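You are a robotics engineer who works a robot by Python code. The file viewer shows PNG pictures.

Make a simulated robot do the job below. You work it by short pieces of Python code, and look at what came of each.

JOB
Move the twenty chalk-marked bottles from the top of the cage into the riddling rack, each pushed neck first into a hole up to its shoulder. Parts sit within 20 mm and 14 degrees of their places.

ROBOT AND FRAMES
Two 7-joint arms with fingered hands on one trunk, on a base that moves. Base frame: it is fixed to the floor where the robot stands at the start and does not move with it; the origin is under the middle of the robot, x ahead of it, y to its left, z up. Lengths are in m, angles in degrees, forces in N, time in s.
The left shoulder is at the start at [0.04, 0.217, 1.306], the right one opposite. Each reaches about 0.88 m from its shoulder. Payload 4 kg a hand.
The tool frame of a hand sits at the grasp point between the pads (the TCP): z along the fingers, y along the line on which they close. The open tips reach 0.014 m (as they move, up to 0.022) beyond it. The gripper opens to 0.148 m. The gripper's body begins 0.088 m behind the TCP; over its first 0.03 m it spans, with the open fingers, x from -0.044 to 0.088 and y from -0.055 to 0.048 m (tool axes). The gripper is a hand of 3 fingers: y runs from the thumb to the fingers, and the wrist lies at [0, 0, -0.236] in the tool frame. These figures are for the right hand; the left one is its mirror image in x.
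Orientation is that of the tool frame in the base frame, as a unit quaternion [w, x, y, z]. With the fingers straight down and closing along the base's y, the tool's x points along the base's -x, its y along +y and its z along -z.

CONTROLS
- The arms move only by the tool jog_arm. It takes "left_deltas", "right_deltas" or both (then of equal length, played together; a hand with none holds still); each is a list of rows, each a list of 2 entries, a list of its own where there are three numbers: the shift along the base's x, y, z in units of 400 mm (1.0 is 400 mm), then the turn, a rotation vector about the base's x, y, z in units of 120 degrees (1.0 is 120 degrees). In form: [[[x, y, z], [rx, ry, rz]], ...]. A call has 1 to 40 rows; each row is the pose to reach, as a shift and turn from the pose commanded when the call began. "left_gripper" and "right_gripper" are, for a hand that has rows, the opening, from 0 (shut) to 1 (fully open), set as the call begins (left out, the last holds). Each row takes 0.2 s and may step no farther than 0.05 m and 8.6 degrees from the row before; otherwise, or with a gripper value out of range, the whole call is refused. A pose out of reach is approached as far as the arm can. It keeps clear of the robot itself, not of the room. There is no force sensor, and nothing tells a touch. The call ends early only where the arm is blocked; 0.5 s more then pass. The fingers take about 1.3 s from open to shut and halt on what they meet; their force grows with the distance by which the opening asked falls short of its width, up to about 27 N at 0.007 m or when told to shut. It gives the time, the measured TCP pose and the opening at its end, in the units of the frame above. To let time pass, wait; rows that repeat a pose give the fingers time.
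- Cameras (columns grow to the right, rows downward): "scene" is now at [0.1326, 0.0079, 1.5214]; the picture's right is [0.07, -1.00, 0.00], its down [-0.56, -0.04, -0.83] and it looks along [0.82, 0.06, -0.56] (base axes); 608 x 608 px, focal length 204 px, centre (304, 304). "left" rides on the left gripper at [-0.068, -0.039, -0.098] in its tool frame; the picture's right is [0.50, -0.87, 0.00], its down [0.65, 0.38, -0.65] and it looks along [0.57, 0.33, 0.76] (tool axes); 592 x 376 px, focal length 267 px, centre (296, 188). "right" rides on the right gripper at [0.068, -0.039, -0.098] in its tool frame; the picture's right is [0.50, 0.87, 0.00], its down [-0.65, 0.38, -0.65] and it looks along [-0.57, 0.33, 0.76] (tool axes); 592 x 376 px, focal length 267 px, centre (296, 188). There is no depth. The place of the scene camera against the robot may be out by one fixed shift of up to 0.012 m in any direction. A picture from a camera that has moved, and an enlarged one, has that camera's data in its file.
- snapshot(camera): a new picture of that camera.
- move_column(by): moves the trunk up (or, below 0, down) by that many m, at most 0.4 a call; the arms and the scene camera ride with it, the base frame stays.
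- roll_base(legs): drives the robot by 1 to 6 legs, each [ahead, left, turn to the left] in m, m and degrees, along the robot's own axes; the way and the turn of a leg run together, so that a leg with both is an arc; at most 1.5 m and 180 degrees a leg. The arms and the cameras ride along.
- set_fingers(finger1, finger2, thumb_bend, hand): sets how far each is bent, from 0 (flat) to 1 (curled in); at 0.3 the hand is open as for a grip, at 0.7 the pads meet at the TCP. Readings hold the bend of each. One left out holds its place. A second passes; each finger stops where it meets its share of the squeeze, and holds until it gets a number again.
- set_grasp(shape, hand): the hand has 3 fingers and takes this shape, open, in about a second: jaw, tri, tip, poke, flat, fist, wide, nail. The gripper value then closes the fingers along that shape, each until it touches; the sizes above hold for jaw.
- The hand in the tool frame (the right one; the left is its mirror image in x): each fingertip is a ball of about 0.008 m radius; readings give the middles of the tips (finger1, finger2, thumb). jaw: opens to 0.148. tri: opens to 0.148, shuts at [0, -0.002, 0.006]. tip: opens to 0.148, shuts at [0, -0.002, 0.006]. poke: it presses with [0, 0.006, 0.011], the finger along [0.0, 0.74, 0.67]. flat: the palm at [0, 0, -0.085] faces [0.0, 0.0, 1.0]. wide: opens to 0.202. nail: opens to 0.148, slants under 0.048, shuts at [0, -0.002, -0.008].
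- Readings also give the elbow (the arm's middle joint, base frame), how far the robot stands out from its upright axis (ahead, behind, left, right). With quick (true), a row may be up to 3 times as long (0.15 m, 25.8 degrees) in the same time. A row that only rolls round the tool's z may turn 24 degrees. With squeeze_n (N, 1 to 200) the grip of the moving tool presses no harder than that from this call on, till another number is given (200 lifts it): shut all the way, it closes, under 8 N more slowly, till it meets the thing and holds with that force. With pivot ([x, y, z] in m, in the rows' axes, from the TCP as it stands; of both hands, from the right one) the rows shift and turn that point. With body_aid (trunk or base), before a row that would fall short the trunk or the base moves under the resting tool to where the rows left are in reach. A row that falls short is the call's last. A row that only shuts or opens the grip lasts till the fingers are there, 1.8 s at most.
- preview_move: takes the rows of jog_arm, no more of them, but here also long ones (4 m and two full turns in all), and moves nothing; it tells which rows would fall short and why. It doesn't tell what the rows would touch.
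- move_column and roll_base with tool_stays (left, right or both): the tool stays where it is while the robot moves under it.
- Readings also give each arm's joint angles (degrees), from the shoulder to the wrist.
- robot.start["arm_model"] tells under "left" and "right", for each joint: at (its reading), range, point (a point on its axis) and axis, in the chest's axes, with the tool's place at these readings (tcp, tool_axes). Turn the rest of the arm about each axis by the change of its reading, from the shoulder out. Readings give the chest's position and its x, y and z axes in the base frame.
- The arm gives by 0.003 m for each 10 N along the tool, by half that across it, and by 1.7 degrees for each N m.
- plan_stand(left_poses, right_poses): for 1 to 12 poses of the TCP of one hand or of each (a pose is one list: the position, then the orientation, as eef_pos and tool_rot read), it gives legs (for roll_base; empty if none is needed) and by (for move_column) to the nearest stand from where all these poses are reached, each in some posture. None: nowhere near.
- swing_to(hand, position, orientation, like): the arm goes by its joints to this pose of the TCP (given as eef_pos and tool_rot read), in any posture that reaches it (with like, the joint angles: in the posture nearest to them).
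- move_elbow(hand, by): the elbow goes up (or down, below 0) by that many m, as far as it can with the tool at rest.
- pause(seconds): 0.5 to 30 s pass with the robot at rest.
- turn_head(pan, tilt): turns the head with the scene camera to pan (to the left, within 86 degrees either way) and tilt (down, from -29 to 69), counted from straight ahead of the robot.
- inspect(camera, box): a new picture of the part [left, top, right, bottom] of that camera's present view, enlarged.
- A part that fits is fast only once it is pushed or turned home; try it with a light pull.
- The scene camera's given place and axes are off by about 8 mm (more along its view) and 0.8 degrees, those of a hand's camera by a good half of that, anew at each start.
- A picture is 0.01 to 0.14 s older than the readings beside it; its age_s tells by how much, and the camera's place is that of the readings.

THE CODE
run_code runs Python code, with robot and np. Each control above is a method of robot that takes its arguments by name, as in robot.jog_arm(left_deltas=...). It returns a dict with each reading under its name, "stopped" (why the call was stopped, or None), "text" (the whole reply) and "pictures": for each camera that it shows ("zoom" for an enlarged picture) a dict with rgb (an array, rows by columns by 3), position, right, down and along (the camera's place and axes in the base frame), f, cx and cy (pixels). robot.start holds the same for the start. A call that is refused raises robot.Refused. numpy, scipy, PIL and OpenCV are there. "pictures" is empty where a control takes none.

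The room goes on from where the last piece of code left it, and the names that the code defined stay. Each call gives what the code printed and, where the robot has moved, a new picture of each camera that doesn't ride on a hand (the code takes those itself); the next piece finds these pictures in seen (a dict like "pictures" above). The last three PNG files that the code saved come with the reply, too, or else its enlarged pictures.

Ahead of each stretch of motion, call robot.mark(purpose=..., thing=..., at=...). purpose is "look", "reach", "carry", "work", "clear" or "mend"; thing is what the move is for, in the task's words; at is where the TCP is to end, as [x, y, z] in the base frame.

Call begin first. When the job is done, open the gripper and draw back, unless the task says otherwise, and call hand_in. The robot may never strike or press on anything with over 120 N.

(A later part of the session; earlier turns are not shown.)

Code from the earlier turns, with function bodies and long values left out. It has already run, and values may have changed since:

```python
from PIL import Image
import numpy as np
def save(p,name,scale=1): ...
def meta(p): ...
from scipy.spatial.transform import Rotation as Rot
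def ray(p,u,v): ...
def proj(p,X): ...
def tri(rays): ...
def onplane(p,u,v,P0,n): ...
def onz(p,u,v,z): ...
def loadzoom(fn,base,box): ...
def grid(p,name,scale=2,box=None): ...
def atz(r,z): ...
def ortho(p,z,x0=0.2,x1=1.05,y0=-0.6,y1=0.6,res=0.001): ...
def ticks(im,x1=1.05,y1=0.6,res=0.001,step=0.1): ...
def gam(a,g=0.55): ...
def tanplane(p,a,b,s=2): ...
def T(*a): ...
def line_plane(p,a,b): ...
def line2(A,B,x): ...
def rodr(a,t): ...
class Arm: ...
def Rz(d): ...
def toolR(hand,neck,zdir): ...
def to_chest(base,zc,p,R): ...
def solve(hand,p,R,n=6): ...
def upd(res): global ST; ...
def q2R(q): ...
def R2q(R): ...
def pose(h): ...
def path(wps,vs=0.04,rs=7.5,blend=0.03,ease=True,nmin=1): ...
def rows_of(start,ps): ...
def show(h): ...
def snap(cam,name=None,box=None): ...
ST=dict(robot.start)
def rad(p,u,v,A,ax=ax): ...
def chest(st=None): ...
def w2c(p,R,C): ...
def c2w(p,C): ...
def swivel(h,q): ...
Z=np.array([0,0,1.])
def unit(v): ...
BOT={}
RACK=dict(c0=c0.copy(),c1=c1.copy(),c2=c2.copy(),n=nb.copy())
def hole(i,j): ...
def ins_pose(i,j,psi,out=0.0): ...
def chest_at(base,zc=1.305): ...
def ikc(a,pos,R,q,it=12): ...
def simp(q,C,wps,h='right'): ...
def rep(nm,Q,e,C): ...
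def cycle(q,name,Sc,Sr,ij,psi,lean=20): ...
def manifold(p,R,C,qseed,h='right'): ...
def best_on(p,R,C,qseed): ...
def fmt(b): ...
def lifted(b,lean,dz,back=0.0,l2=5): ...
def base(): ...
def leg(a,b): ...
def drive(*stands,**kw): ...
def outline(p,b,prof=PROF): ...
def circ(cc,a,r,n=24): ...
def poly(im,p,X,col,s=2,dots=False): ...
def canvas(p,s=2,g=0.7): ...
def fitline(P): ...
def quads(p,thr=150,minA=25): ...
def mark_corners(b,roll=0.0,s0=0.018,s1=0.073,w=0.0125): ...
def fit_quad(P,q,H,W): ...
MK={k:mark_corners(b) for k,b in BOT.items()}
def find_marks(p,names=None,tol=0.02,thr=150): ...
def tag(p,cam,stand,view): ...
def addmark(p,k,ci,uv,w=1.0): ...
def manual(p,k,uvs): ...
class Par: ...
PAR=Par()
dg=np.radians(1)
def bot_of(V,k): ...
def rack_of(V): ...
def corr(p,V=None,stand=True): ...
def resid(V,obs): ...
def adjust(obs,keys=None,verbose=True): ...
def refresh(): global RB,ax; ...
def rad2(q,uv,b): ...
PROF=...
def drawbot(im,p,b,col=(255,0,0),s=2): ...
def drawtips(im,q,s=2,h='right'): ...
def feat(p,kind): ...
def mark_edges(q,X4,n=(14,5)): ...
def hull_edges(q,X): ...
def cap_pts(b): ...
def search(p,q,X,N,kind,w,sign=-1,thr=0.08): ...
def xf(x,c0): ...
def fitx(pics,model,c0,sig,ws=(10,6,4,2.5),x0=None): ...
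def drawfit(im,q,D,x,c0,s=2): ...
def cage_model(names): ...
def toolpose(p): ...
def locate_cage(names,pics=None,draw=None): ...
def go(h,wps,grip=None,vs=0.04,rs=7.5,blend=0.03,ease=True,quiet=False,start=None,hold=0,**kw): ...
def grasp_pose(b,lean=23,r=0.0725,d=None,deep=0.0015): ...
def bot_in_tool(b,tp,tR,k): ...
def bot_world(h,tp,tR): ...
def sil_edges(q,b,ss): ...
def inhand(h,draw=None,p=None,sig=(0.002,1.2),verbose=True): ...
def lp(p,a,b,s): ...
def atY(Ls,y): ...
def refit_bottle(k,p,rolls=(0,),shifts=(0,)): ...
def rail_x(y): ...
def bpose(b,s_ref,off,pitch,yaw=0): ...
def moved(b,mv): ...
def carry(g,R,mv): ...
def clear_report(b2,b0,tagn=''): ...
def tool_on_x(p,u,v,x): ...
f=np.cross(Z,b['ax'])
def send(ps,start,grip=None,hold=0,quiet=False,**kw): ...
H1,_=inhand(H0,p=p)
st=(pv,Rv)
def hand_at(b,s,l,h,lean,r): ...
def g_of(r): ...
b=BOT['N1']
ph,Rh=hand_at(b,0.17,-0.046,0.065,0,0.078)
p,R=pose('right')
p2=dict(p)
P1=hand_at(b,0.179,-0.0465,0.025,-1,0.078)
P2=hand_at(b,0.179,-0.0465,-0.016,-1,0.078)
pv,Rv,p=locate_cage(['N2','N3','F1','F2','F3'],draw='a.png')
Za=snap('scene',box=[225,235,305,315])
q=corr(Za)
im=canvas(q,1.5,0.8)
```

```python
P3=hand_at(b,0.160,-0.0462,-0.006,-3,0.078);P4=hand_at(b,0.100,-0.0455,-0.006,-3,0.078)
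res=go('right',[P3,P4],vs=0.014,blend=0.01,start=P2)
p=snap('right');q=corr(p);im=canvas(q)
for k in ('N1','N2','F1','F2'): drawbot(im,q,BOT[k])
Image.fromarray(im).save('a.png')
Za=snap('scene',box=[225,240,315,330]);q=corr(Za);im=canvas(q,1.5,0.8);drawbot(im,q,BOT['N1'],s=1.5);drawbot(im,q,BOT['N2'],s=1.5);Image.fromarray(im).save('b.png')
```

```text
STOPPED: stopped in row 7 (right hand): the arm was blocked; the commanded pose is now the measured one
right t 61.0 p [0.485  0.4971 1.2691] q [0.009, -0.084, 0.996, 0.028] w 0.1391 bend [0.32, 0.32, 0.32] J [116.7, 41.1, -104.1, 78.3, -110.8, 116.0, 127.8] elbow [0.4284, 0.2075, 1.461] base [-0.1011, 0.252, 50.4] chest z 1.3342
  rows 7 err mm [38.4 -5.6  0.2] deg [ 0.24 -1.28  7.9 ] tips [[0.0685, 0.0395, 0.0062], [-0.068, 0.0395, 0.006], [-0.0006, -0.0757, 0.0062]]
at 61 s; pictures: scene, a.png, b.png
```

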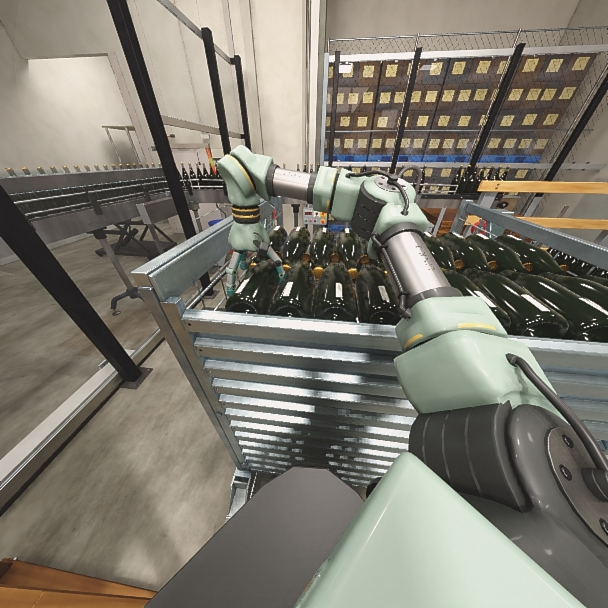

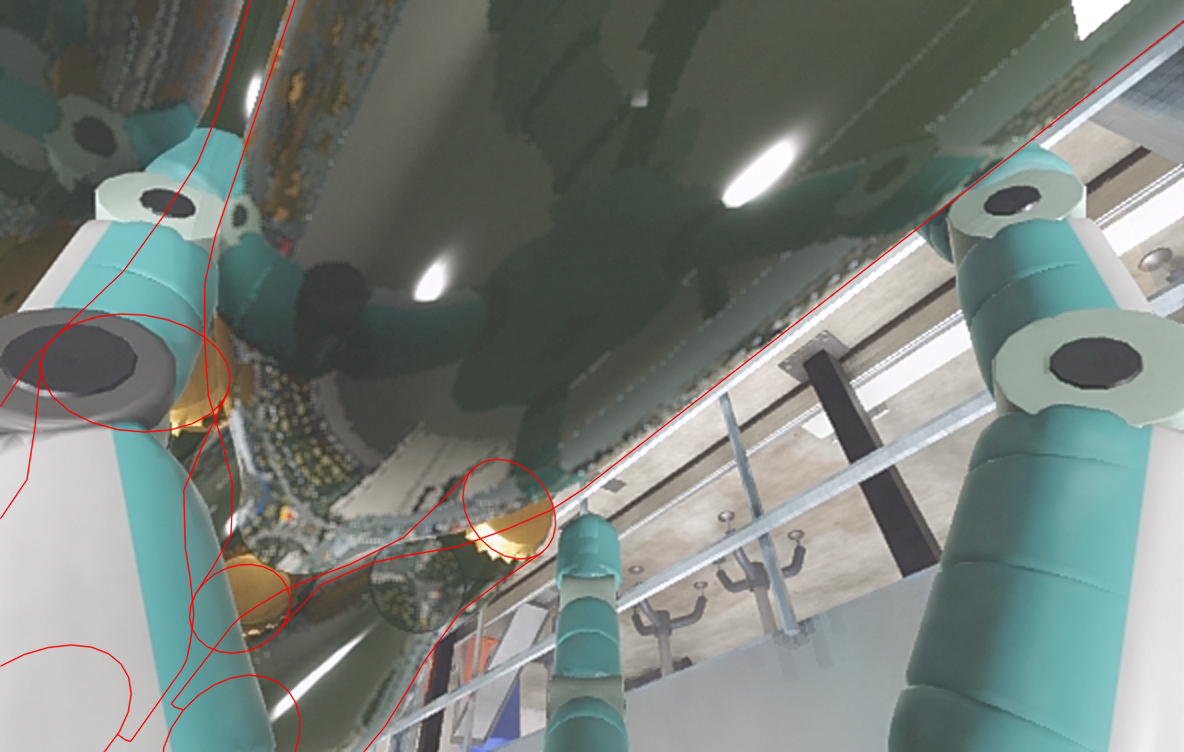

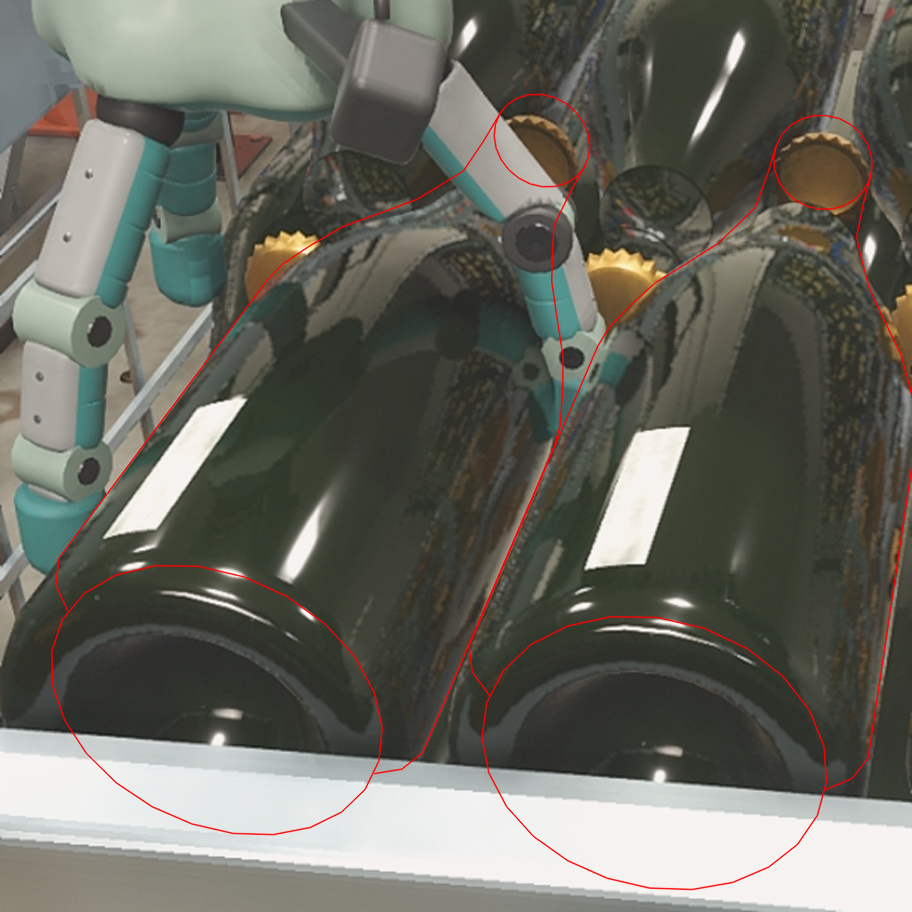

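```python
p,R=pose('right')
def hand_at(b,s,l,h,lean,r,yaw=0):
    a=b['ax'];f=unit(np.cross(Z,a));la=np.radians(lean)
    R=Rot.from_rotvec(a*(-la)).as_matrix()@Rz(yaw)@toolR('right',a,-Z)
    return b['base']+a*s+f*l+Z*h-R@np.array([0,-r-0.003,-0.0015]),R
print(hand_at(b,0.1,0,0,20,0.07)[1][:,2],grasp_pose(b,20)[1][:,2])
th=p+R@np.array([0,-0.079,-0.0015]);print('thumb now',(th-b['base'])@b['ax'],(th-b['base'])@f,(th-b['base'])[2])
P5=hand_at(b,0.168,-0.047,-0.008,-2,0.078,8)
robot.mark(purpose='mend',thing='chalk-marked bottle 1, thumb wedged in the gap',at=P5[0].round(3).tolist())
res=go('right',[P5],vs=0.01)
Za=snap('scene',box=[225,240,365,330]);
x,D,sd=fitx([Za],cage_model(['N3','N4','F1','F2','F3','F4']),np.array(Za['position']),[0.003]*3+[0.15*dg]*3);print(x)
Zq=dict(Za);c_=np.array(Za['position']);Ri=Rot.from_rotvec(x[3:]).as_matrix().T
Zq.update(position=c_-Ri@x[:3],right=Ri@Za['right'],down=Ri@Za['down'],along=Ri@Za['along'])
for k in ('N1','N2'):
    bst=refit_bottle(k,Zq,np.arange(-15,16,1.0),np.arange(-0.018,0.002,0.001));print(k,bst)
    PAR.v[k]=PAR.v[k]+np.array([bst[2],0,0,bst[1]*dg])
refresh();q=corr(Zq);im=canvas(q,2,0.8)
for k in ('N1','N2','N3'): drawbot(im,q,BOT[k]);poly(im,q,np.vstack([MK[k],MK[k][:1]]),(0,0,255))
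Image.fromarray(im[200:1050]).save('b.png')
pv,Rv,p=locate_cage(['N1','F1','F2','F3'],draw='a.png')
```

```text
[ 0.0102 -0.3419 -0.9397] [ 0.0102 -0.3419 -0.9397]
thumb now 0.14915888609651423 -0.04949871664286097 -0.005861208896137615
right t 62.0 p [0.4997 0.5018 1.267 ] q [0.0, -0.07, 0.997, 0.012] w 0.1386 bend [0.32, 0.32, 0.33] J [116.0, 38.4, -106.3, 70.3, -110.5, 117.6, 122.9] elbow [0.4253, 0.2291, 1.4617] base [-0.1011, 0.252, 50.4] chest z 1.3343
  rows 2 err mm [-3.6 -0.4  1.5] deg [-0.63  0.09 -1.67] tips [[0.0685, 0.0395, 0.0062], [-0.068, 0.0395, 0.006], [-0.0003, -0.0769, 0.0063]]
[ 0.0012  0.0042 -0.0011 -0.0004  0.0003 -0.0053]
N1 (np.float64(60.62500000000003), np.float64(-4.0), np.float64(-0.018))
N2 (np.float64(60.52499999999997), np.float64(1.0), np.float64(-0.010999999999999992))
cage shift mm [ 1.8 -0.9 -0.3] [-0.03 -0.03 -0.02] sd [0.9 0.5 0.7] n 28 | tool seen [0.4988 0.5016 1.2668] cam-given [0.5007 0.5007 1.2664] read [0.4997 0.5018 1.267 ]
at 62 s; pictures: scene, b.png, a.png
```

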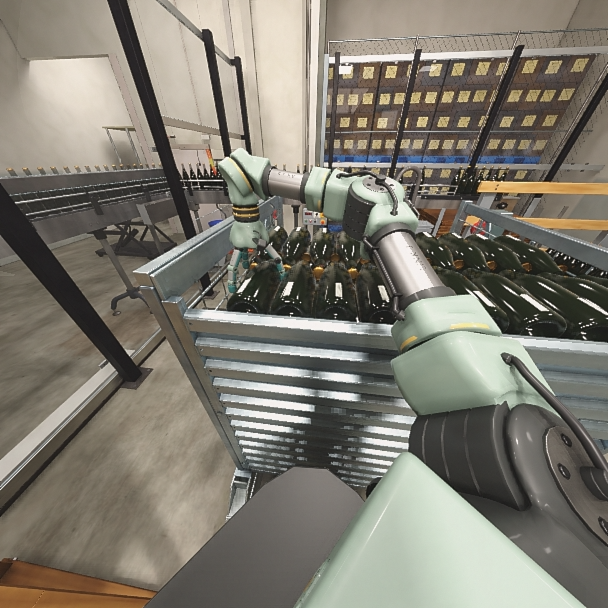

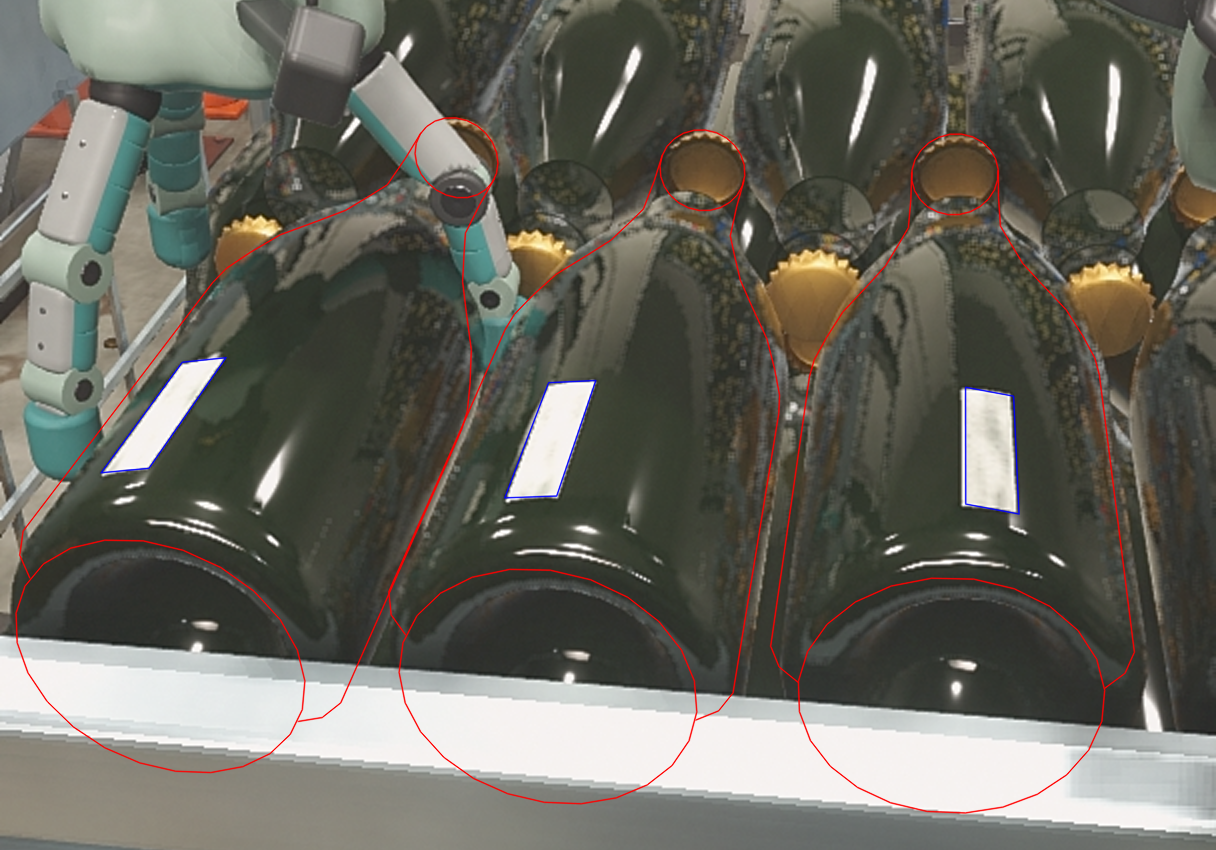

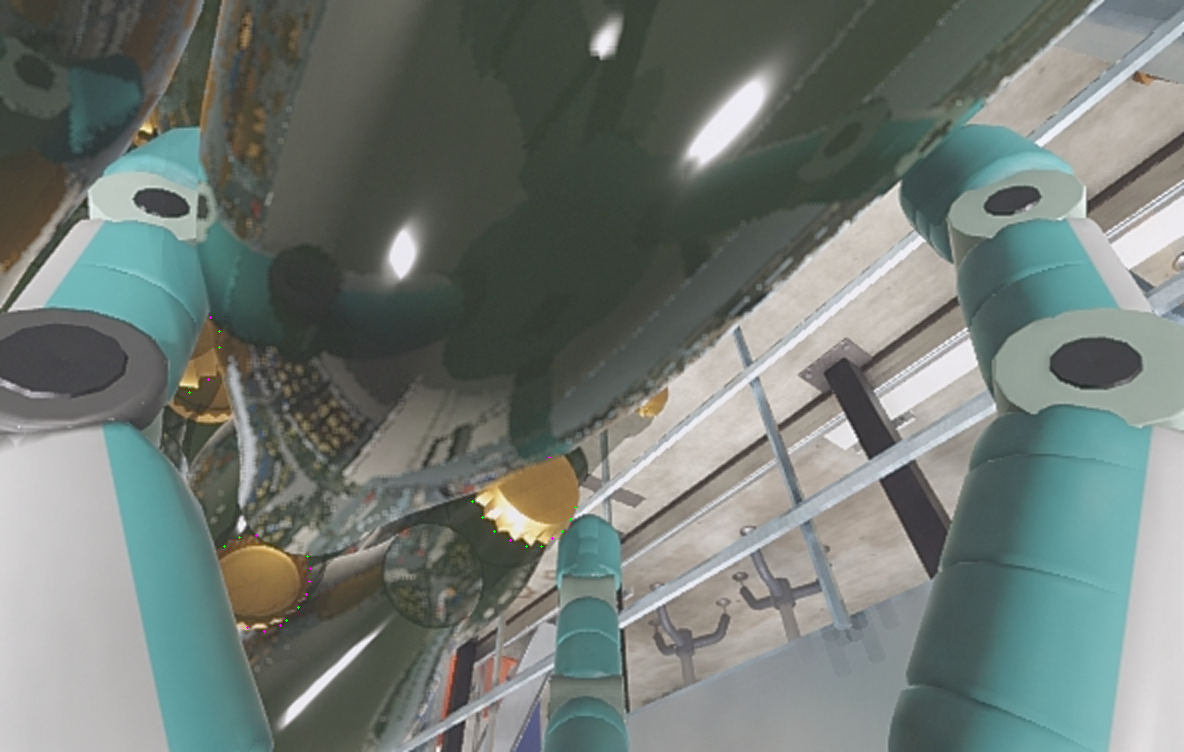

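```python
import time
b=BOT['N1']
pv,Rv,p=locate_cage(['N1','N2','N3'],draw='a.png')
q=corr(p);im=canvas(q);drawbot(im,q,BOT['N1']);drawbot(im,q,BOT['N2']);Image.fromarray(im).save('a.png')
ps=snap('scene');Image.fromarray(ps['rgb']).resize((1216,1216)).save('b.png')
print(ST['right_fingertips'],ST['right_bend'])
f=unit(np.cross(Z,b['ax']))
for t in ST['right_fingertips']:
    w=pv+Rv@np.array(t)-b['base'];print(w@b['ax'],w@f,w[2])
print(PROF)
```

```text
cage shift mm [ 0.5 -2.   0.9] [-0.01 -0.01 -0.02] sd [2.4 0.8 1.4] n 12 | tool seen [0.5002 0.5027 1.2655] cam-given [0.5007 0.5007 1.2664] read [0.4997 0.5018 1.267 ]
[[0.0685, 0.0395, 0.0062], [-0.068, 0.0395, 0.006], [-0.0003, -0.0769, 0.0063]] [0.32, 0.32, 0.33]
0.09905143621146688 0.06550822610046486 -0.011930306508727062
0.23468623800504892 0.08084599371198634 -0.011436923178371305
0.1805009976411526 -0.04237526860622498 -0.015017459369127018
[[0.     0.036 ]
 [0.004  0.041 ]
 [0.011  0.0437]
 [0.05   0.0437]
 [0.1    0.0437]
 [0.145  0.0437]
 [0.156  0.043 ]
 [0.172  0.0402]
 [0.192  0.036 ]
 [0.214  0.029 ]
 [0.232  0.0233]
 [0.251  0.0192]
 [0.265  0.0163]
 [0.29   0.016 ]
 [0.315  0.0163]]
at 62 s; pictures: a.png, b.png
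```

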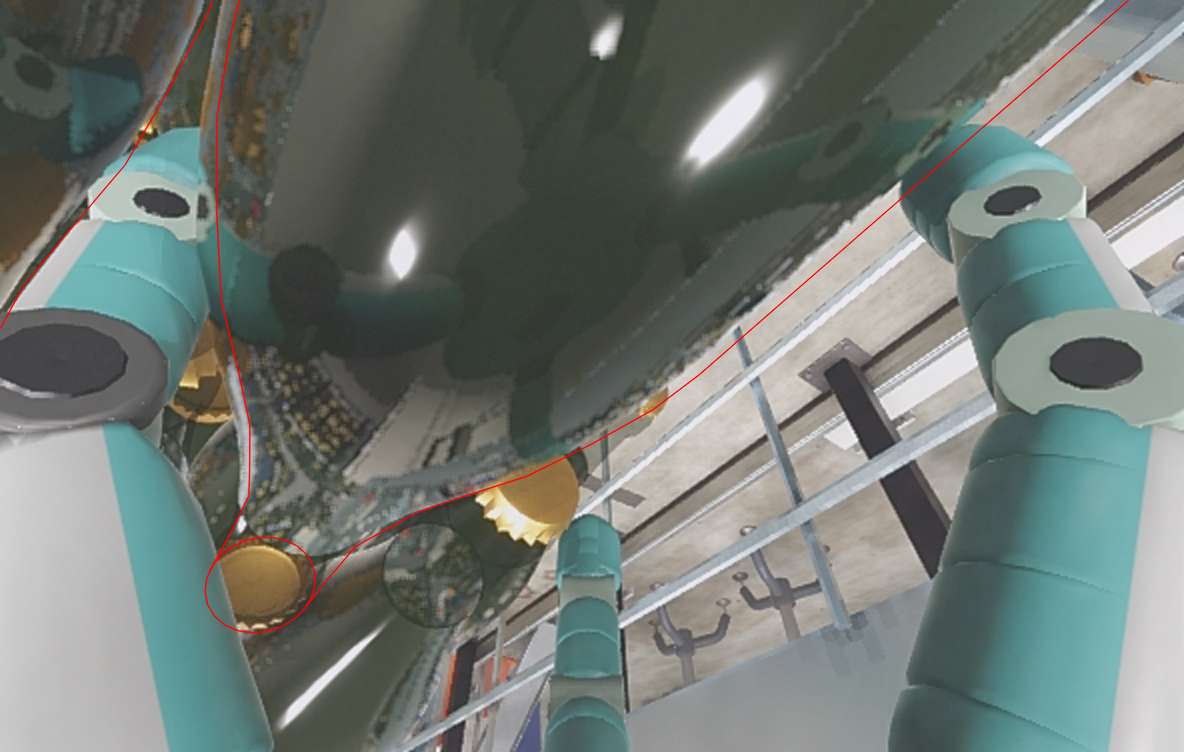

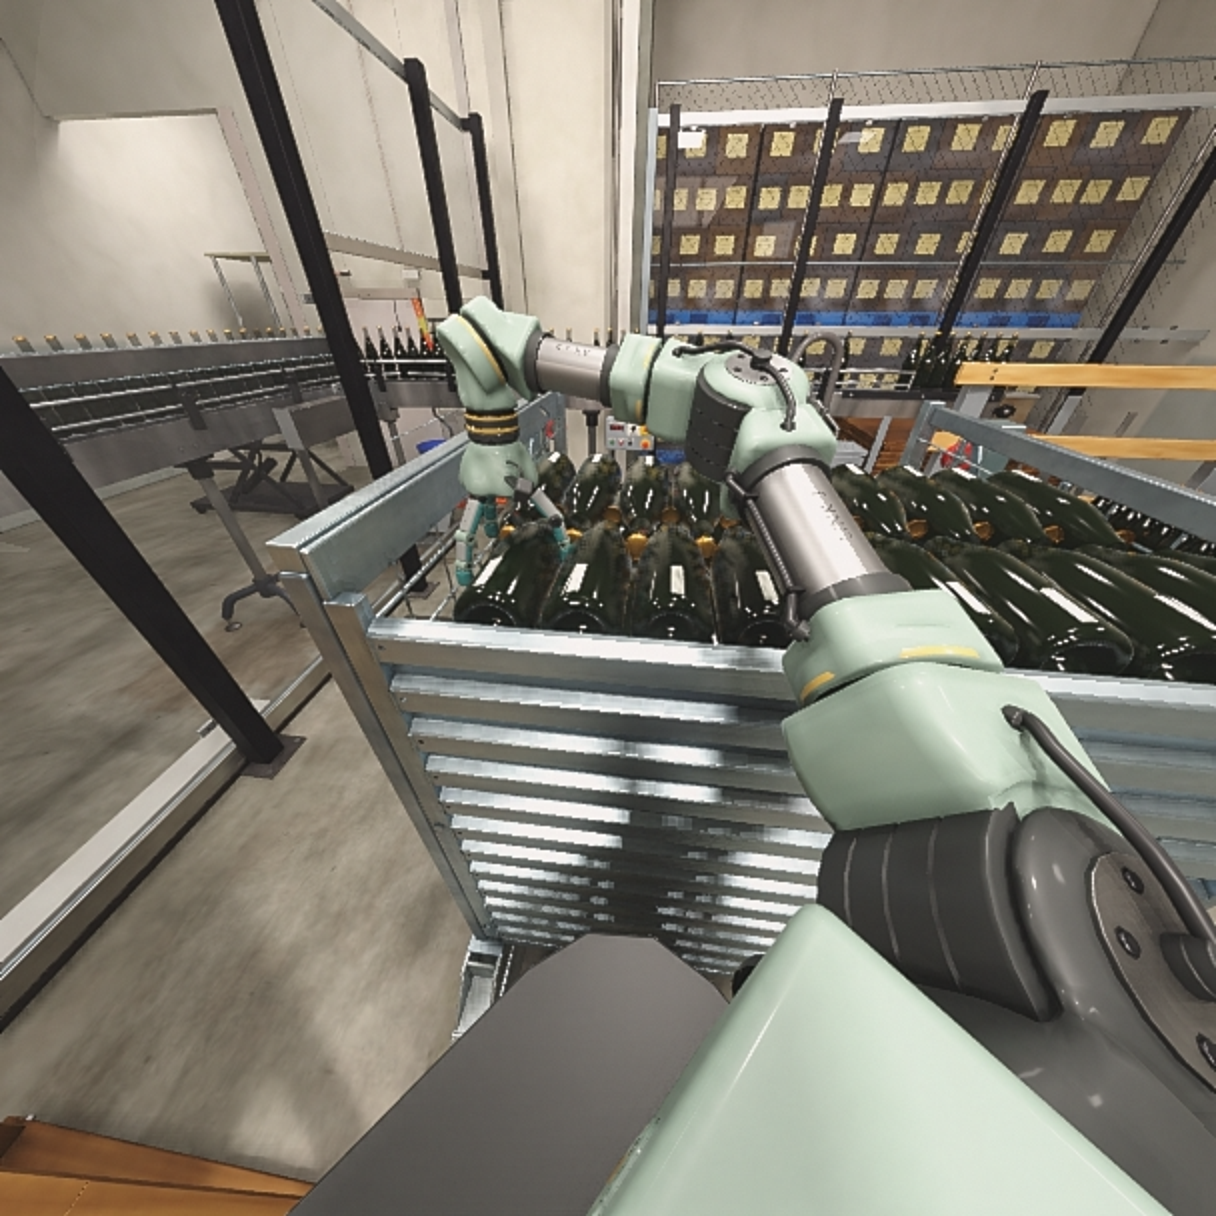

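```python
b=BOT['N1']
pg,Rg=hand_at(b,0.179,-0.047,-0.018,0,0.077,14)
print(pg,pv)
robot.mark(purpose='reach',thing='first chalk-marked bottle',at=pg.tolist())
ps=path([(pv,Rv),(pg,Rg)],vs=0.008,rs=3,ease=False)
res=send(ps,(pv,Rv))
print(res['stopped'])
pv,Rv,p=locate_cage(['N1','N2','N3'])
q=corr(p);im=canvas(q);drawbot(im,q,BOT['N1']);drawbot(im,q,BOT['N2']);Image.fromarray(im).save('a.png')
f=unit(np.cross(Z,b['ax']))
def tips_in(b,pr=None):
    p_,R_=pr or pose('right');f=unit(np.cross(Z,b['ax']));u=np.cross(b['ax'],f)
    for t in ST['right_fingertips']:
        w=p_+R_@np.array(t)-b['base'];print('  tip s,l,h',np.round([w@b['ax'],w@f,w@u],4))
tips_in(b)
```

```text
[0.4883 0.4992 1.2527] [0.5002 0.5027 1.2655]
t 63.1 p [0.49   0.4982 1.2542] err mm [ 1.7 -1.   1.5] deg [-0.2 -0.   0.2] J [ 116   39 -107   74 -110  117  118] elbow z 1.4595 w 0.1395 bend [0.32, 0.32, 0.32] tips [[68, 40, 6], [-68, 40, 6], [0, -79, 6]]
None
cage shift mm [0. 0. 0.] [0. 0. 0.] sd [2.9 1.4 3. ] n 1 | tool seen [0.49   0.4983 1.2549] cam-given [0.49   0.4983 1.2549] read [0.49   0.4982 1.2542]
  tip s,l,h [ 0.0852  0.0511 -0.0243]
  tip s,l,h [ 0.2175  0.0845 -0.0242]
  tip s,l,h [ 0.1805 -0.0469 -0.0239]
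at 63 s; pictures: scene, a.png
```

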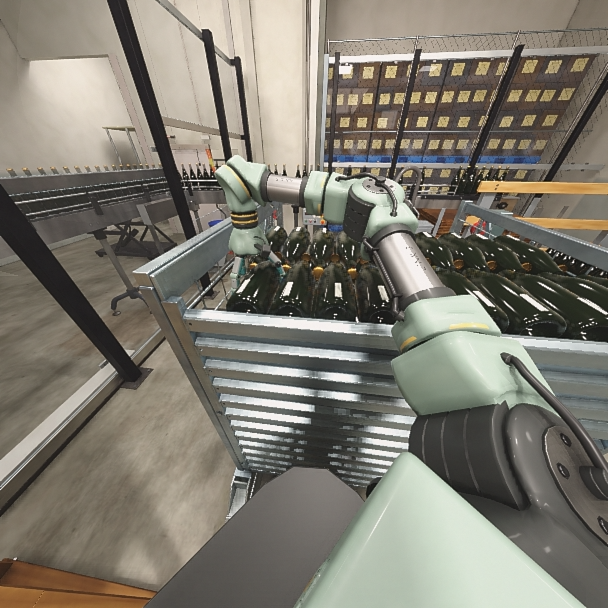

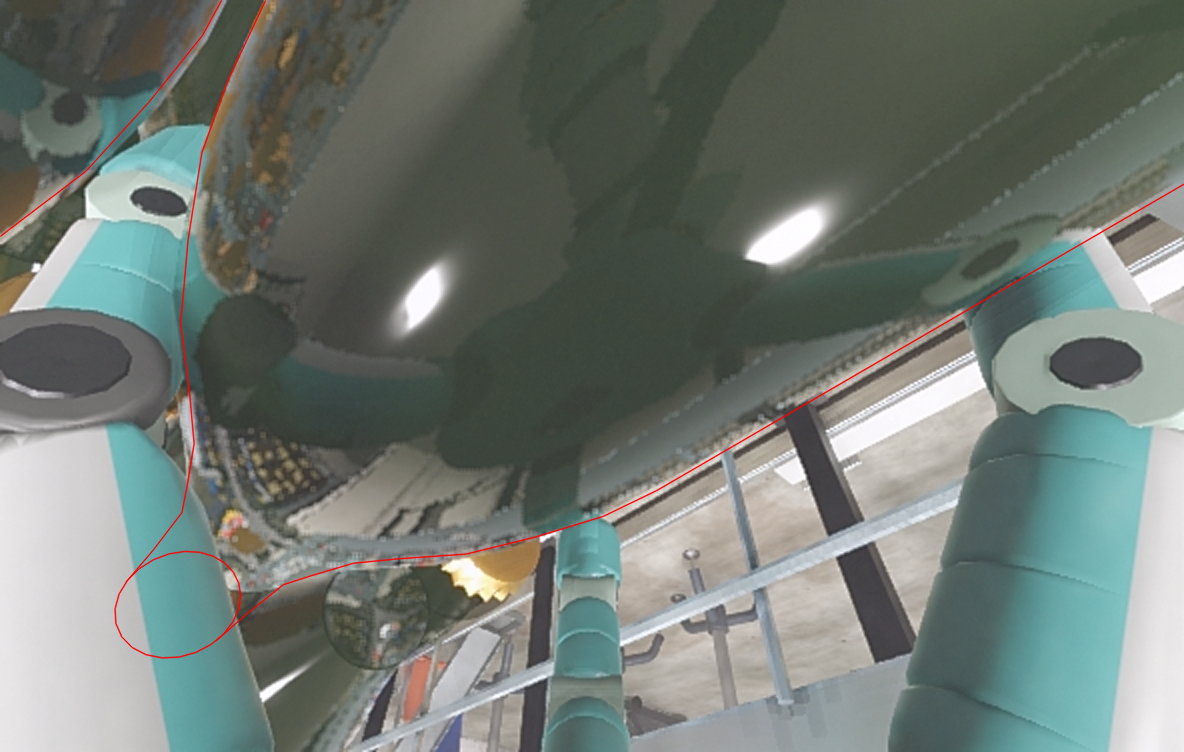

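```python
res=upd(robot.set_fingers(hand='right',finger1=0.38,finger2=0.7,thumb_bend=0.7))
print(res['stopped'],ST['clock'],ST['right_bend'],ST['right_fingertips'],pose('right')[0]);tips_in(b)
p=snap('right');q=corr(p);im=canvas(q);drawbot(im,q,BOT['N1']);drawbot(im,q,BOT['N2']);Image.fromarray(im).save('a.png')
```

```text
None 64.4 [0.38, 0.61, 0.35] [[0.0587, 0.034, 0.0058], [-0.019, 0.0115, 0.008], [-0.0012, -0.0788, 0.0042]] [0.4908 0.4963 1.2531]
  tip s,l,h [ 0.0969  0.0467 -0.0249]
  tip s,l,h [ 0.1777  0.0434 -0.0271]
  tip s,l,h [ 0.182  -0.0485 -0.0233]
at 64 s; pictures: scene, a.png
```

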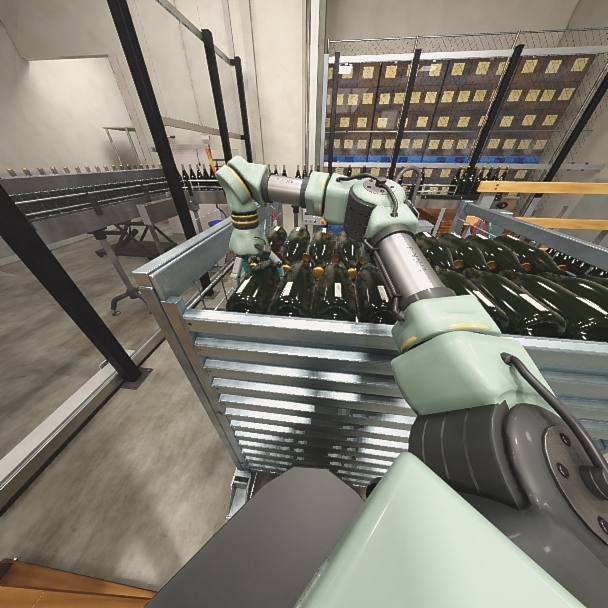

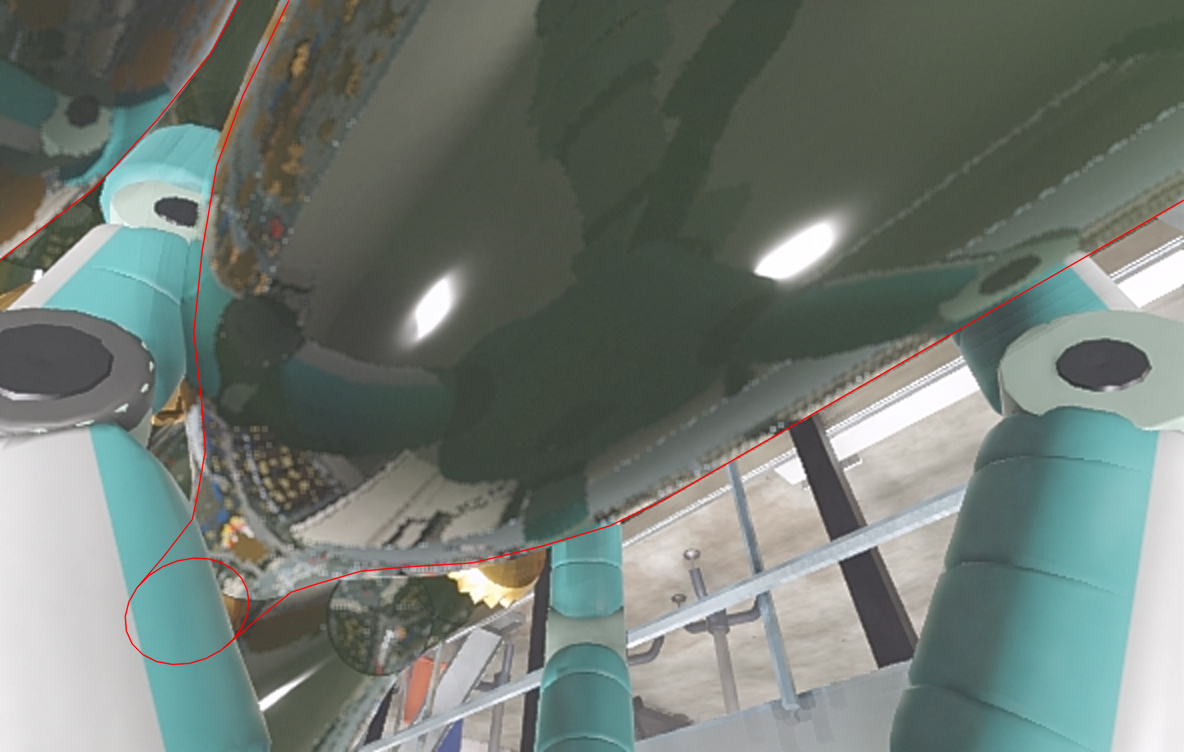

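```python
p0=snap('right','pre')
st=pose('right')
robot.mark(purpose='carry',thing='first chalk-marked bottle',at=(st[0]+Z*0.02).tolist())
ps=[(st[0]+Z*z,st[1]) for z in (0.003,0.008,0.014,0.02)]
res=send(ps,st)
p=snap('right');q=corr(p);im=canvas(q);drawbot(im,q,BOT['N2']);
bb=dict(b);bb['base']=b['base']+Z*0.02;drawbot(im,q,bb);Image.fromarray(im).save('a.png')
z=snap('scene',box=(200,220,320,340));Image.fromarray(z['rgb']).save('b.png')
```

```text
t 65.7 p [0.4931 0.5008 1.2686] err mm [ 2.3  4.5 -4.5] deg [0.3 0.  0.1] J [ 117   38 -107   72 -110  118  117] elbow z 1.4626 w 0.1082 bend [0.39, 0.65, 0.36] tips [[57, 34, 6], [-12, 8, 9], [0, -76, 6]]
at 66 s; pictures: scene, a.png, b.png
```

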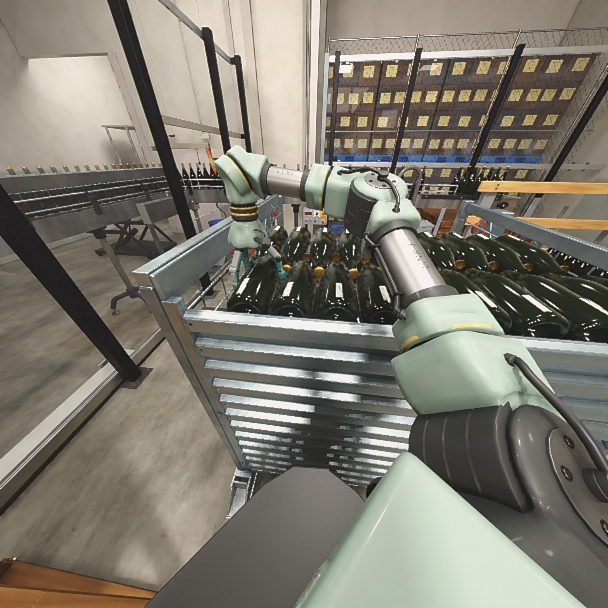

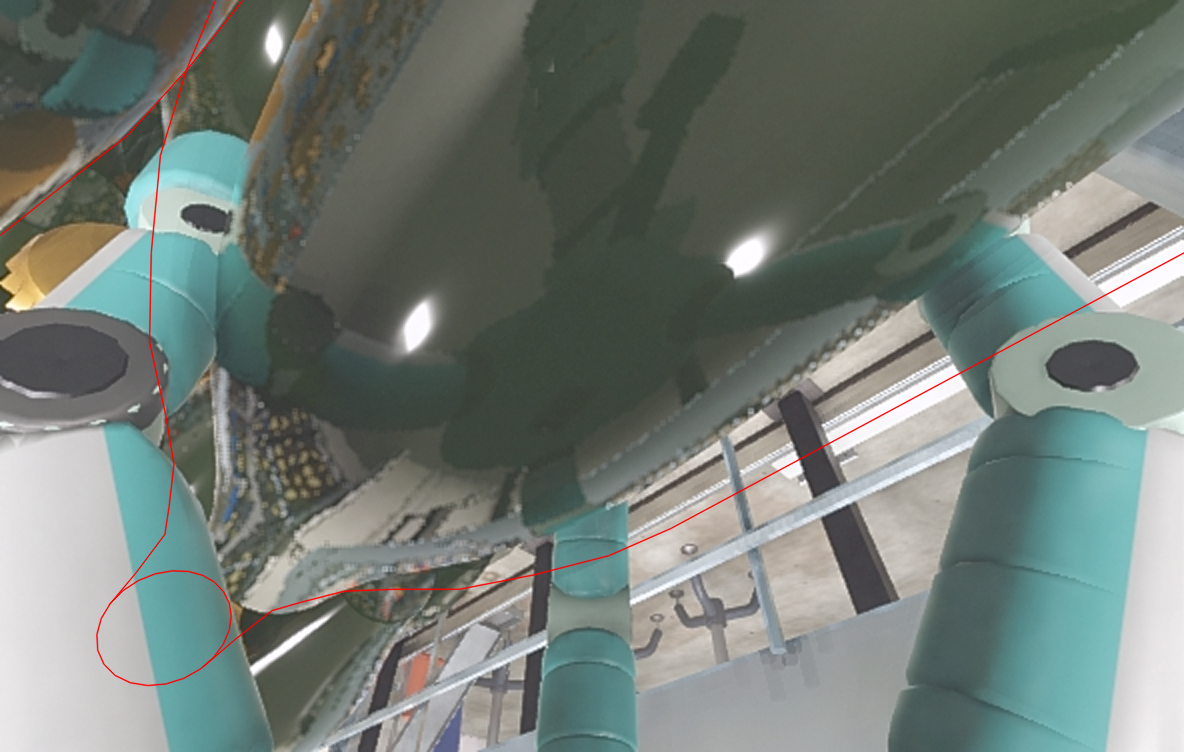

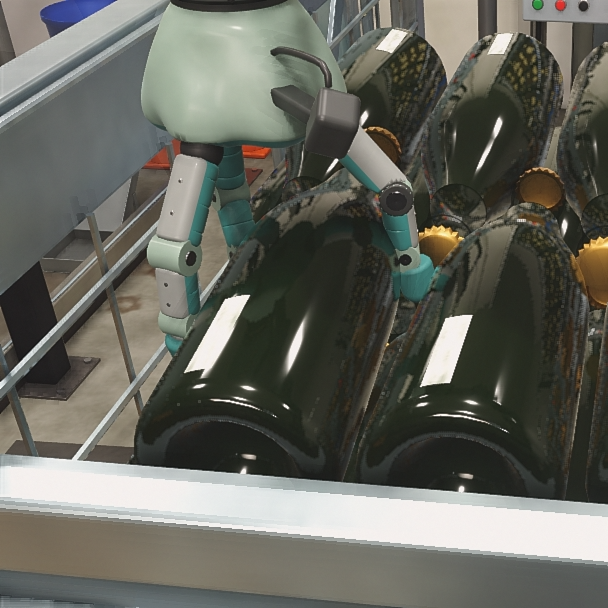

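```python
def tilt(b,pitch,yaw=0,sh=(0,0,0)):
    f=unit(np.cross(Z,b['ax']));piv=b['base']+b['ax']*0.011-Z*0.03
    R=Rz(yaw)@Rot.from_rotvec(-f*np.radians(pitch)).as_matrix()
    return dict(base=piv+R@(b['base']-piv)+np.array(sh),ax=R@b['ax'])
ph=snap('right');zs=snap('scene',box=(200,220,320,340))
q=corr(ph);im=canvas(q)
for pt,c in((0,(255,0,0)),(3,(0,255,0)),(6,(255,255,0))): drawbot(im,q,tilt(b,pt),c)
Image.fromarray(im).save('a.png')
q=corr(zs);im=canvas(q)
for pt,c in((0,(255,0,0)),(3,(0,255,0)),(6,(255,255,0))): drawbot(im,q,tilt(b,pt),c)
drawbot(im,q,BOT['N2'],(0,255,255))
Image.fromarray(im).save('b.png')
tips_in(b)
```

```text
tip s,l,h [ 0.1012  0.0513 -0.0096]
  tip s,l,h [ 0.1746  0.0425 -0.0127]
  tip s,l,h [ 0.1826 -0.0416 -0.01  ]
at 66 s; pictures: a.png, b.png
```

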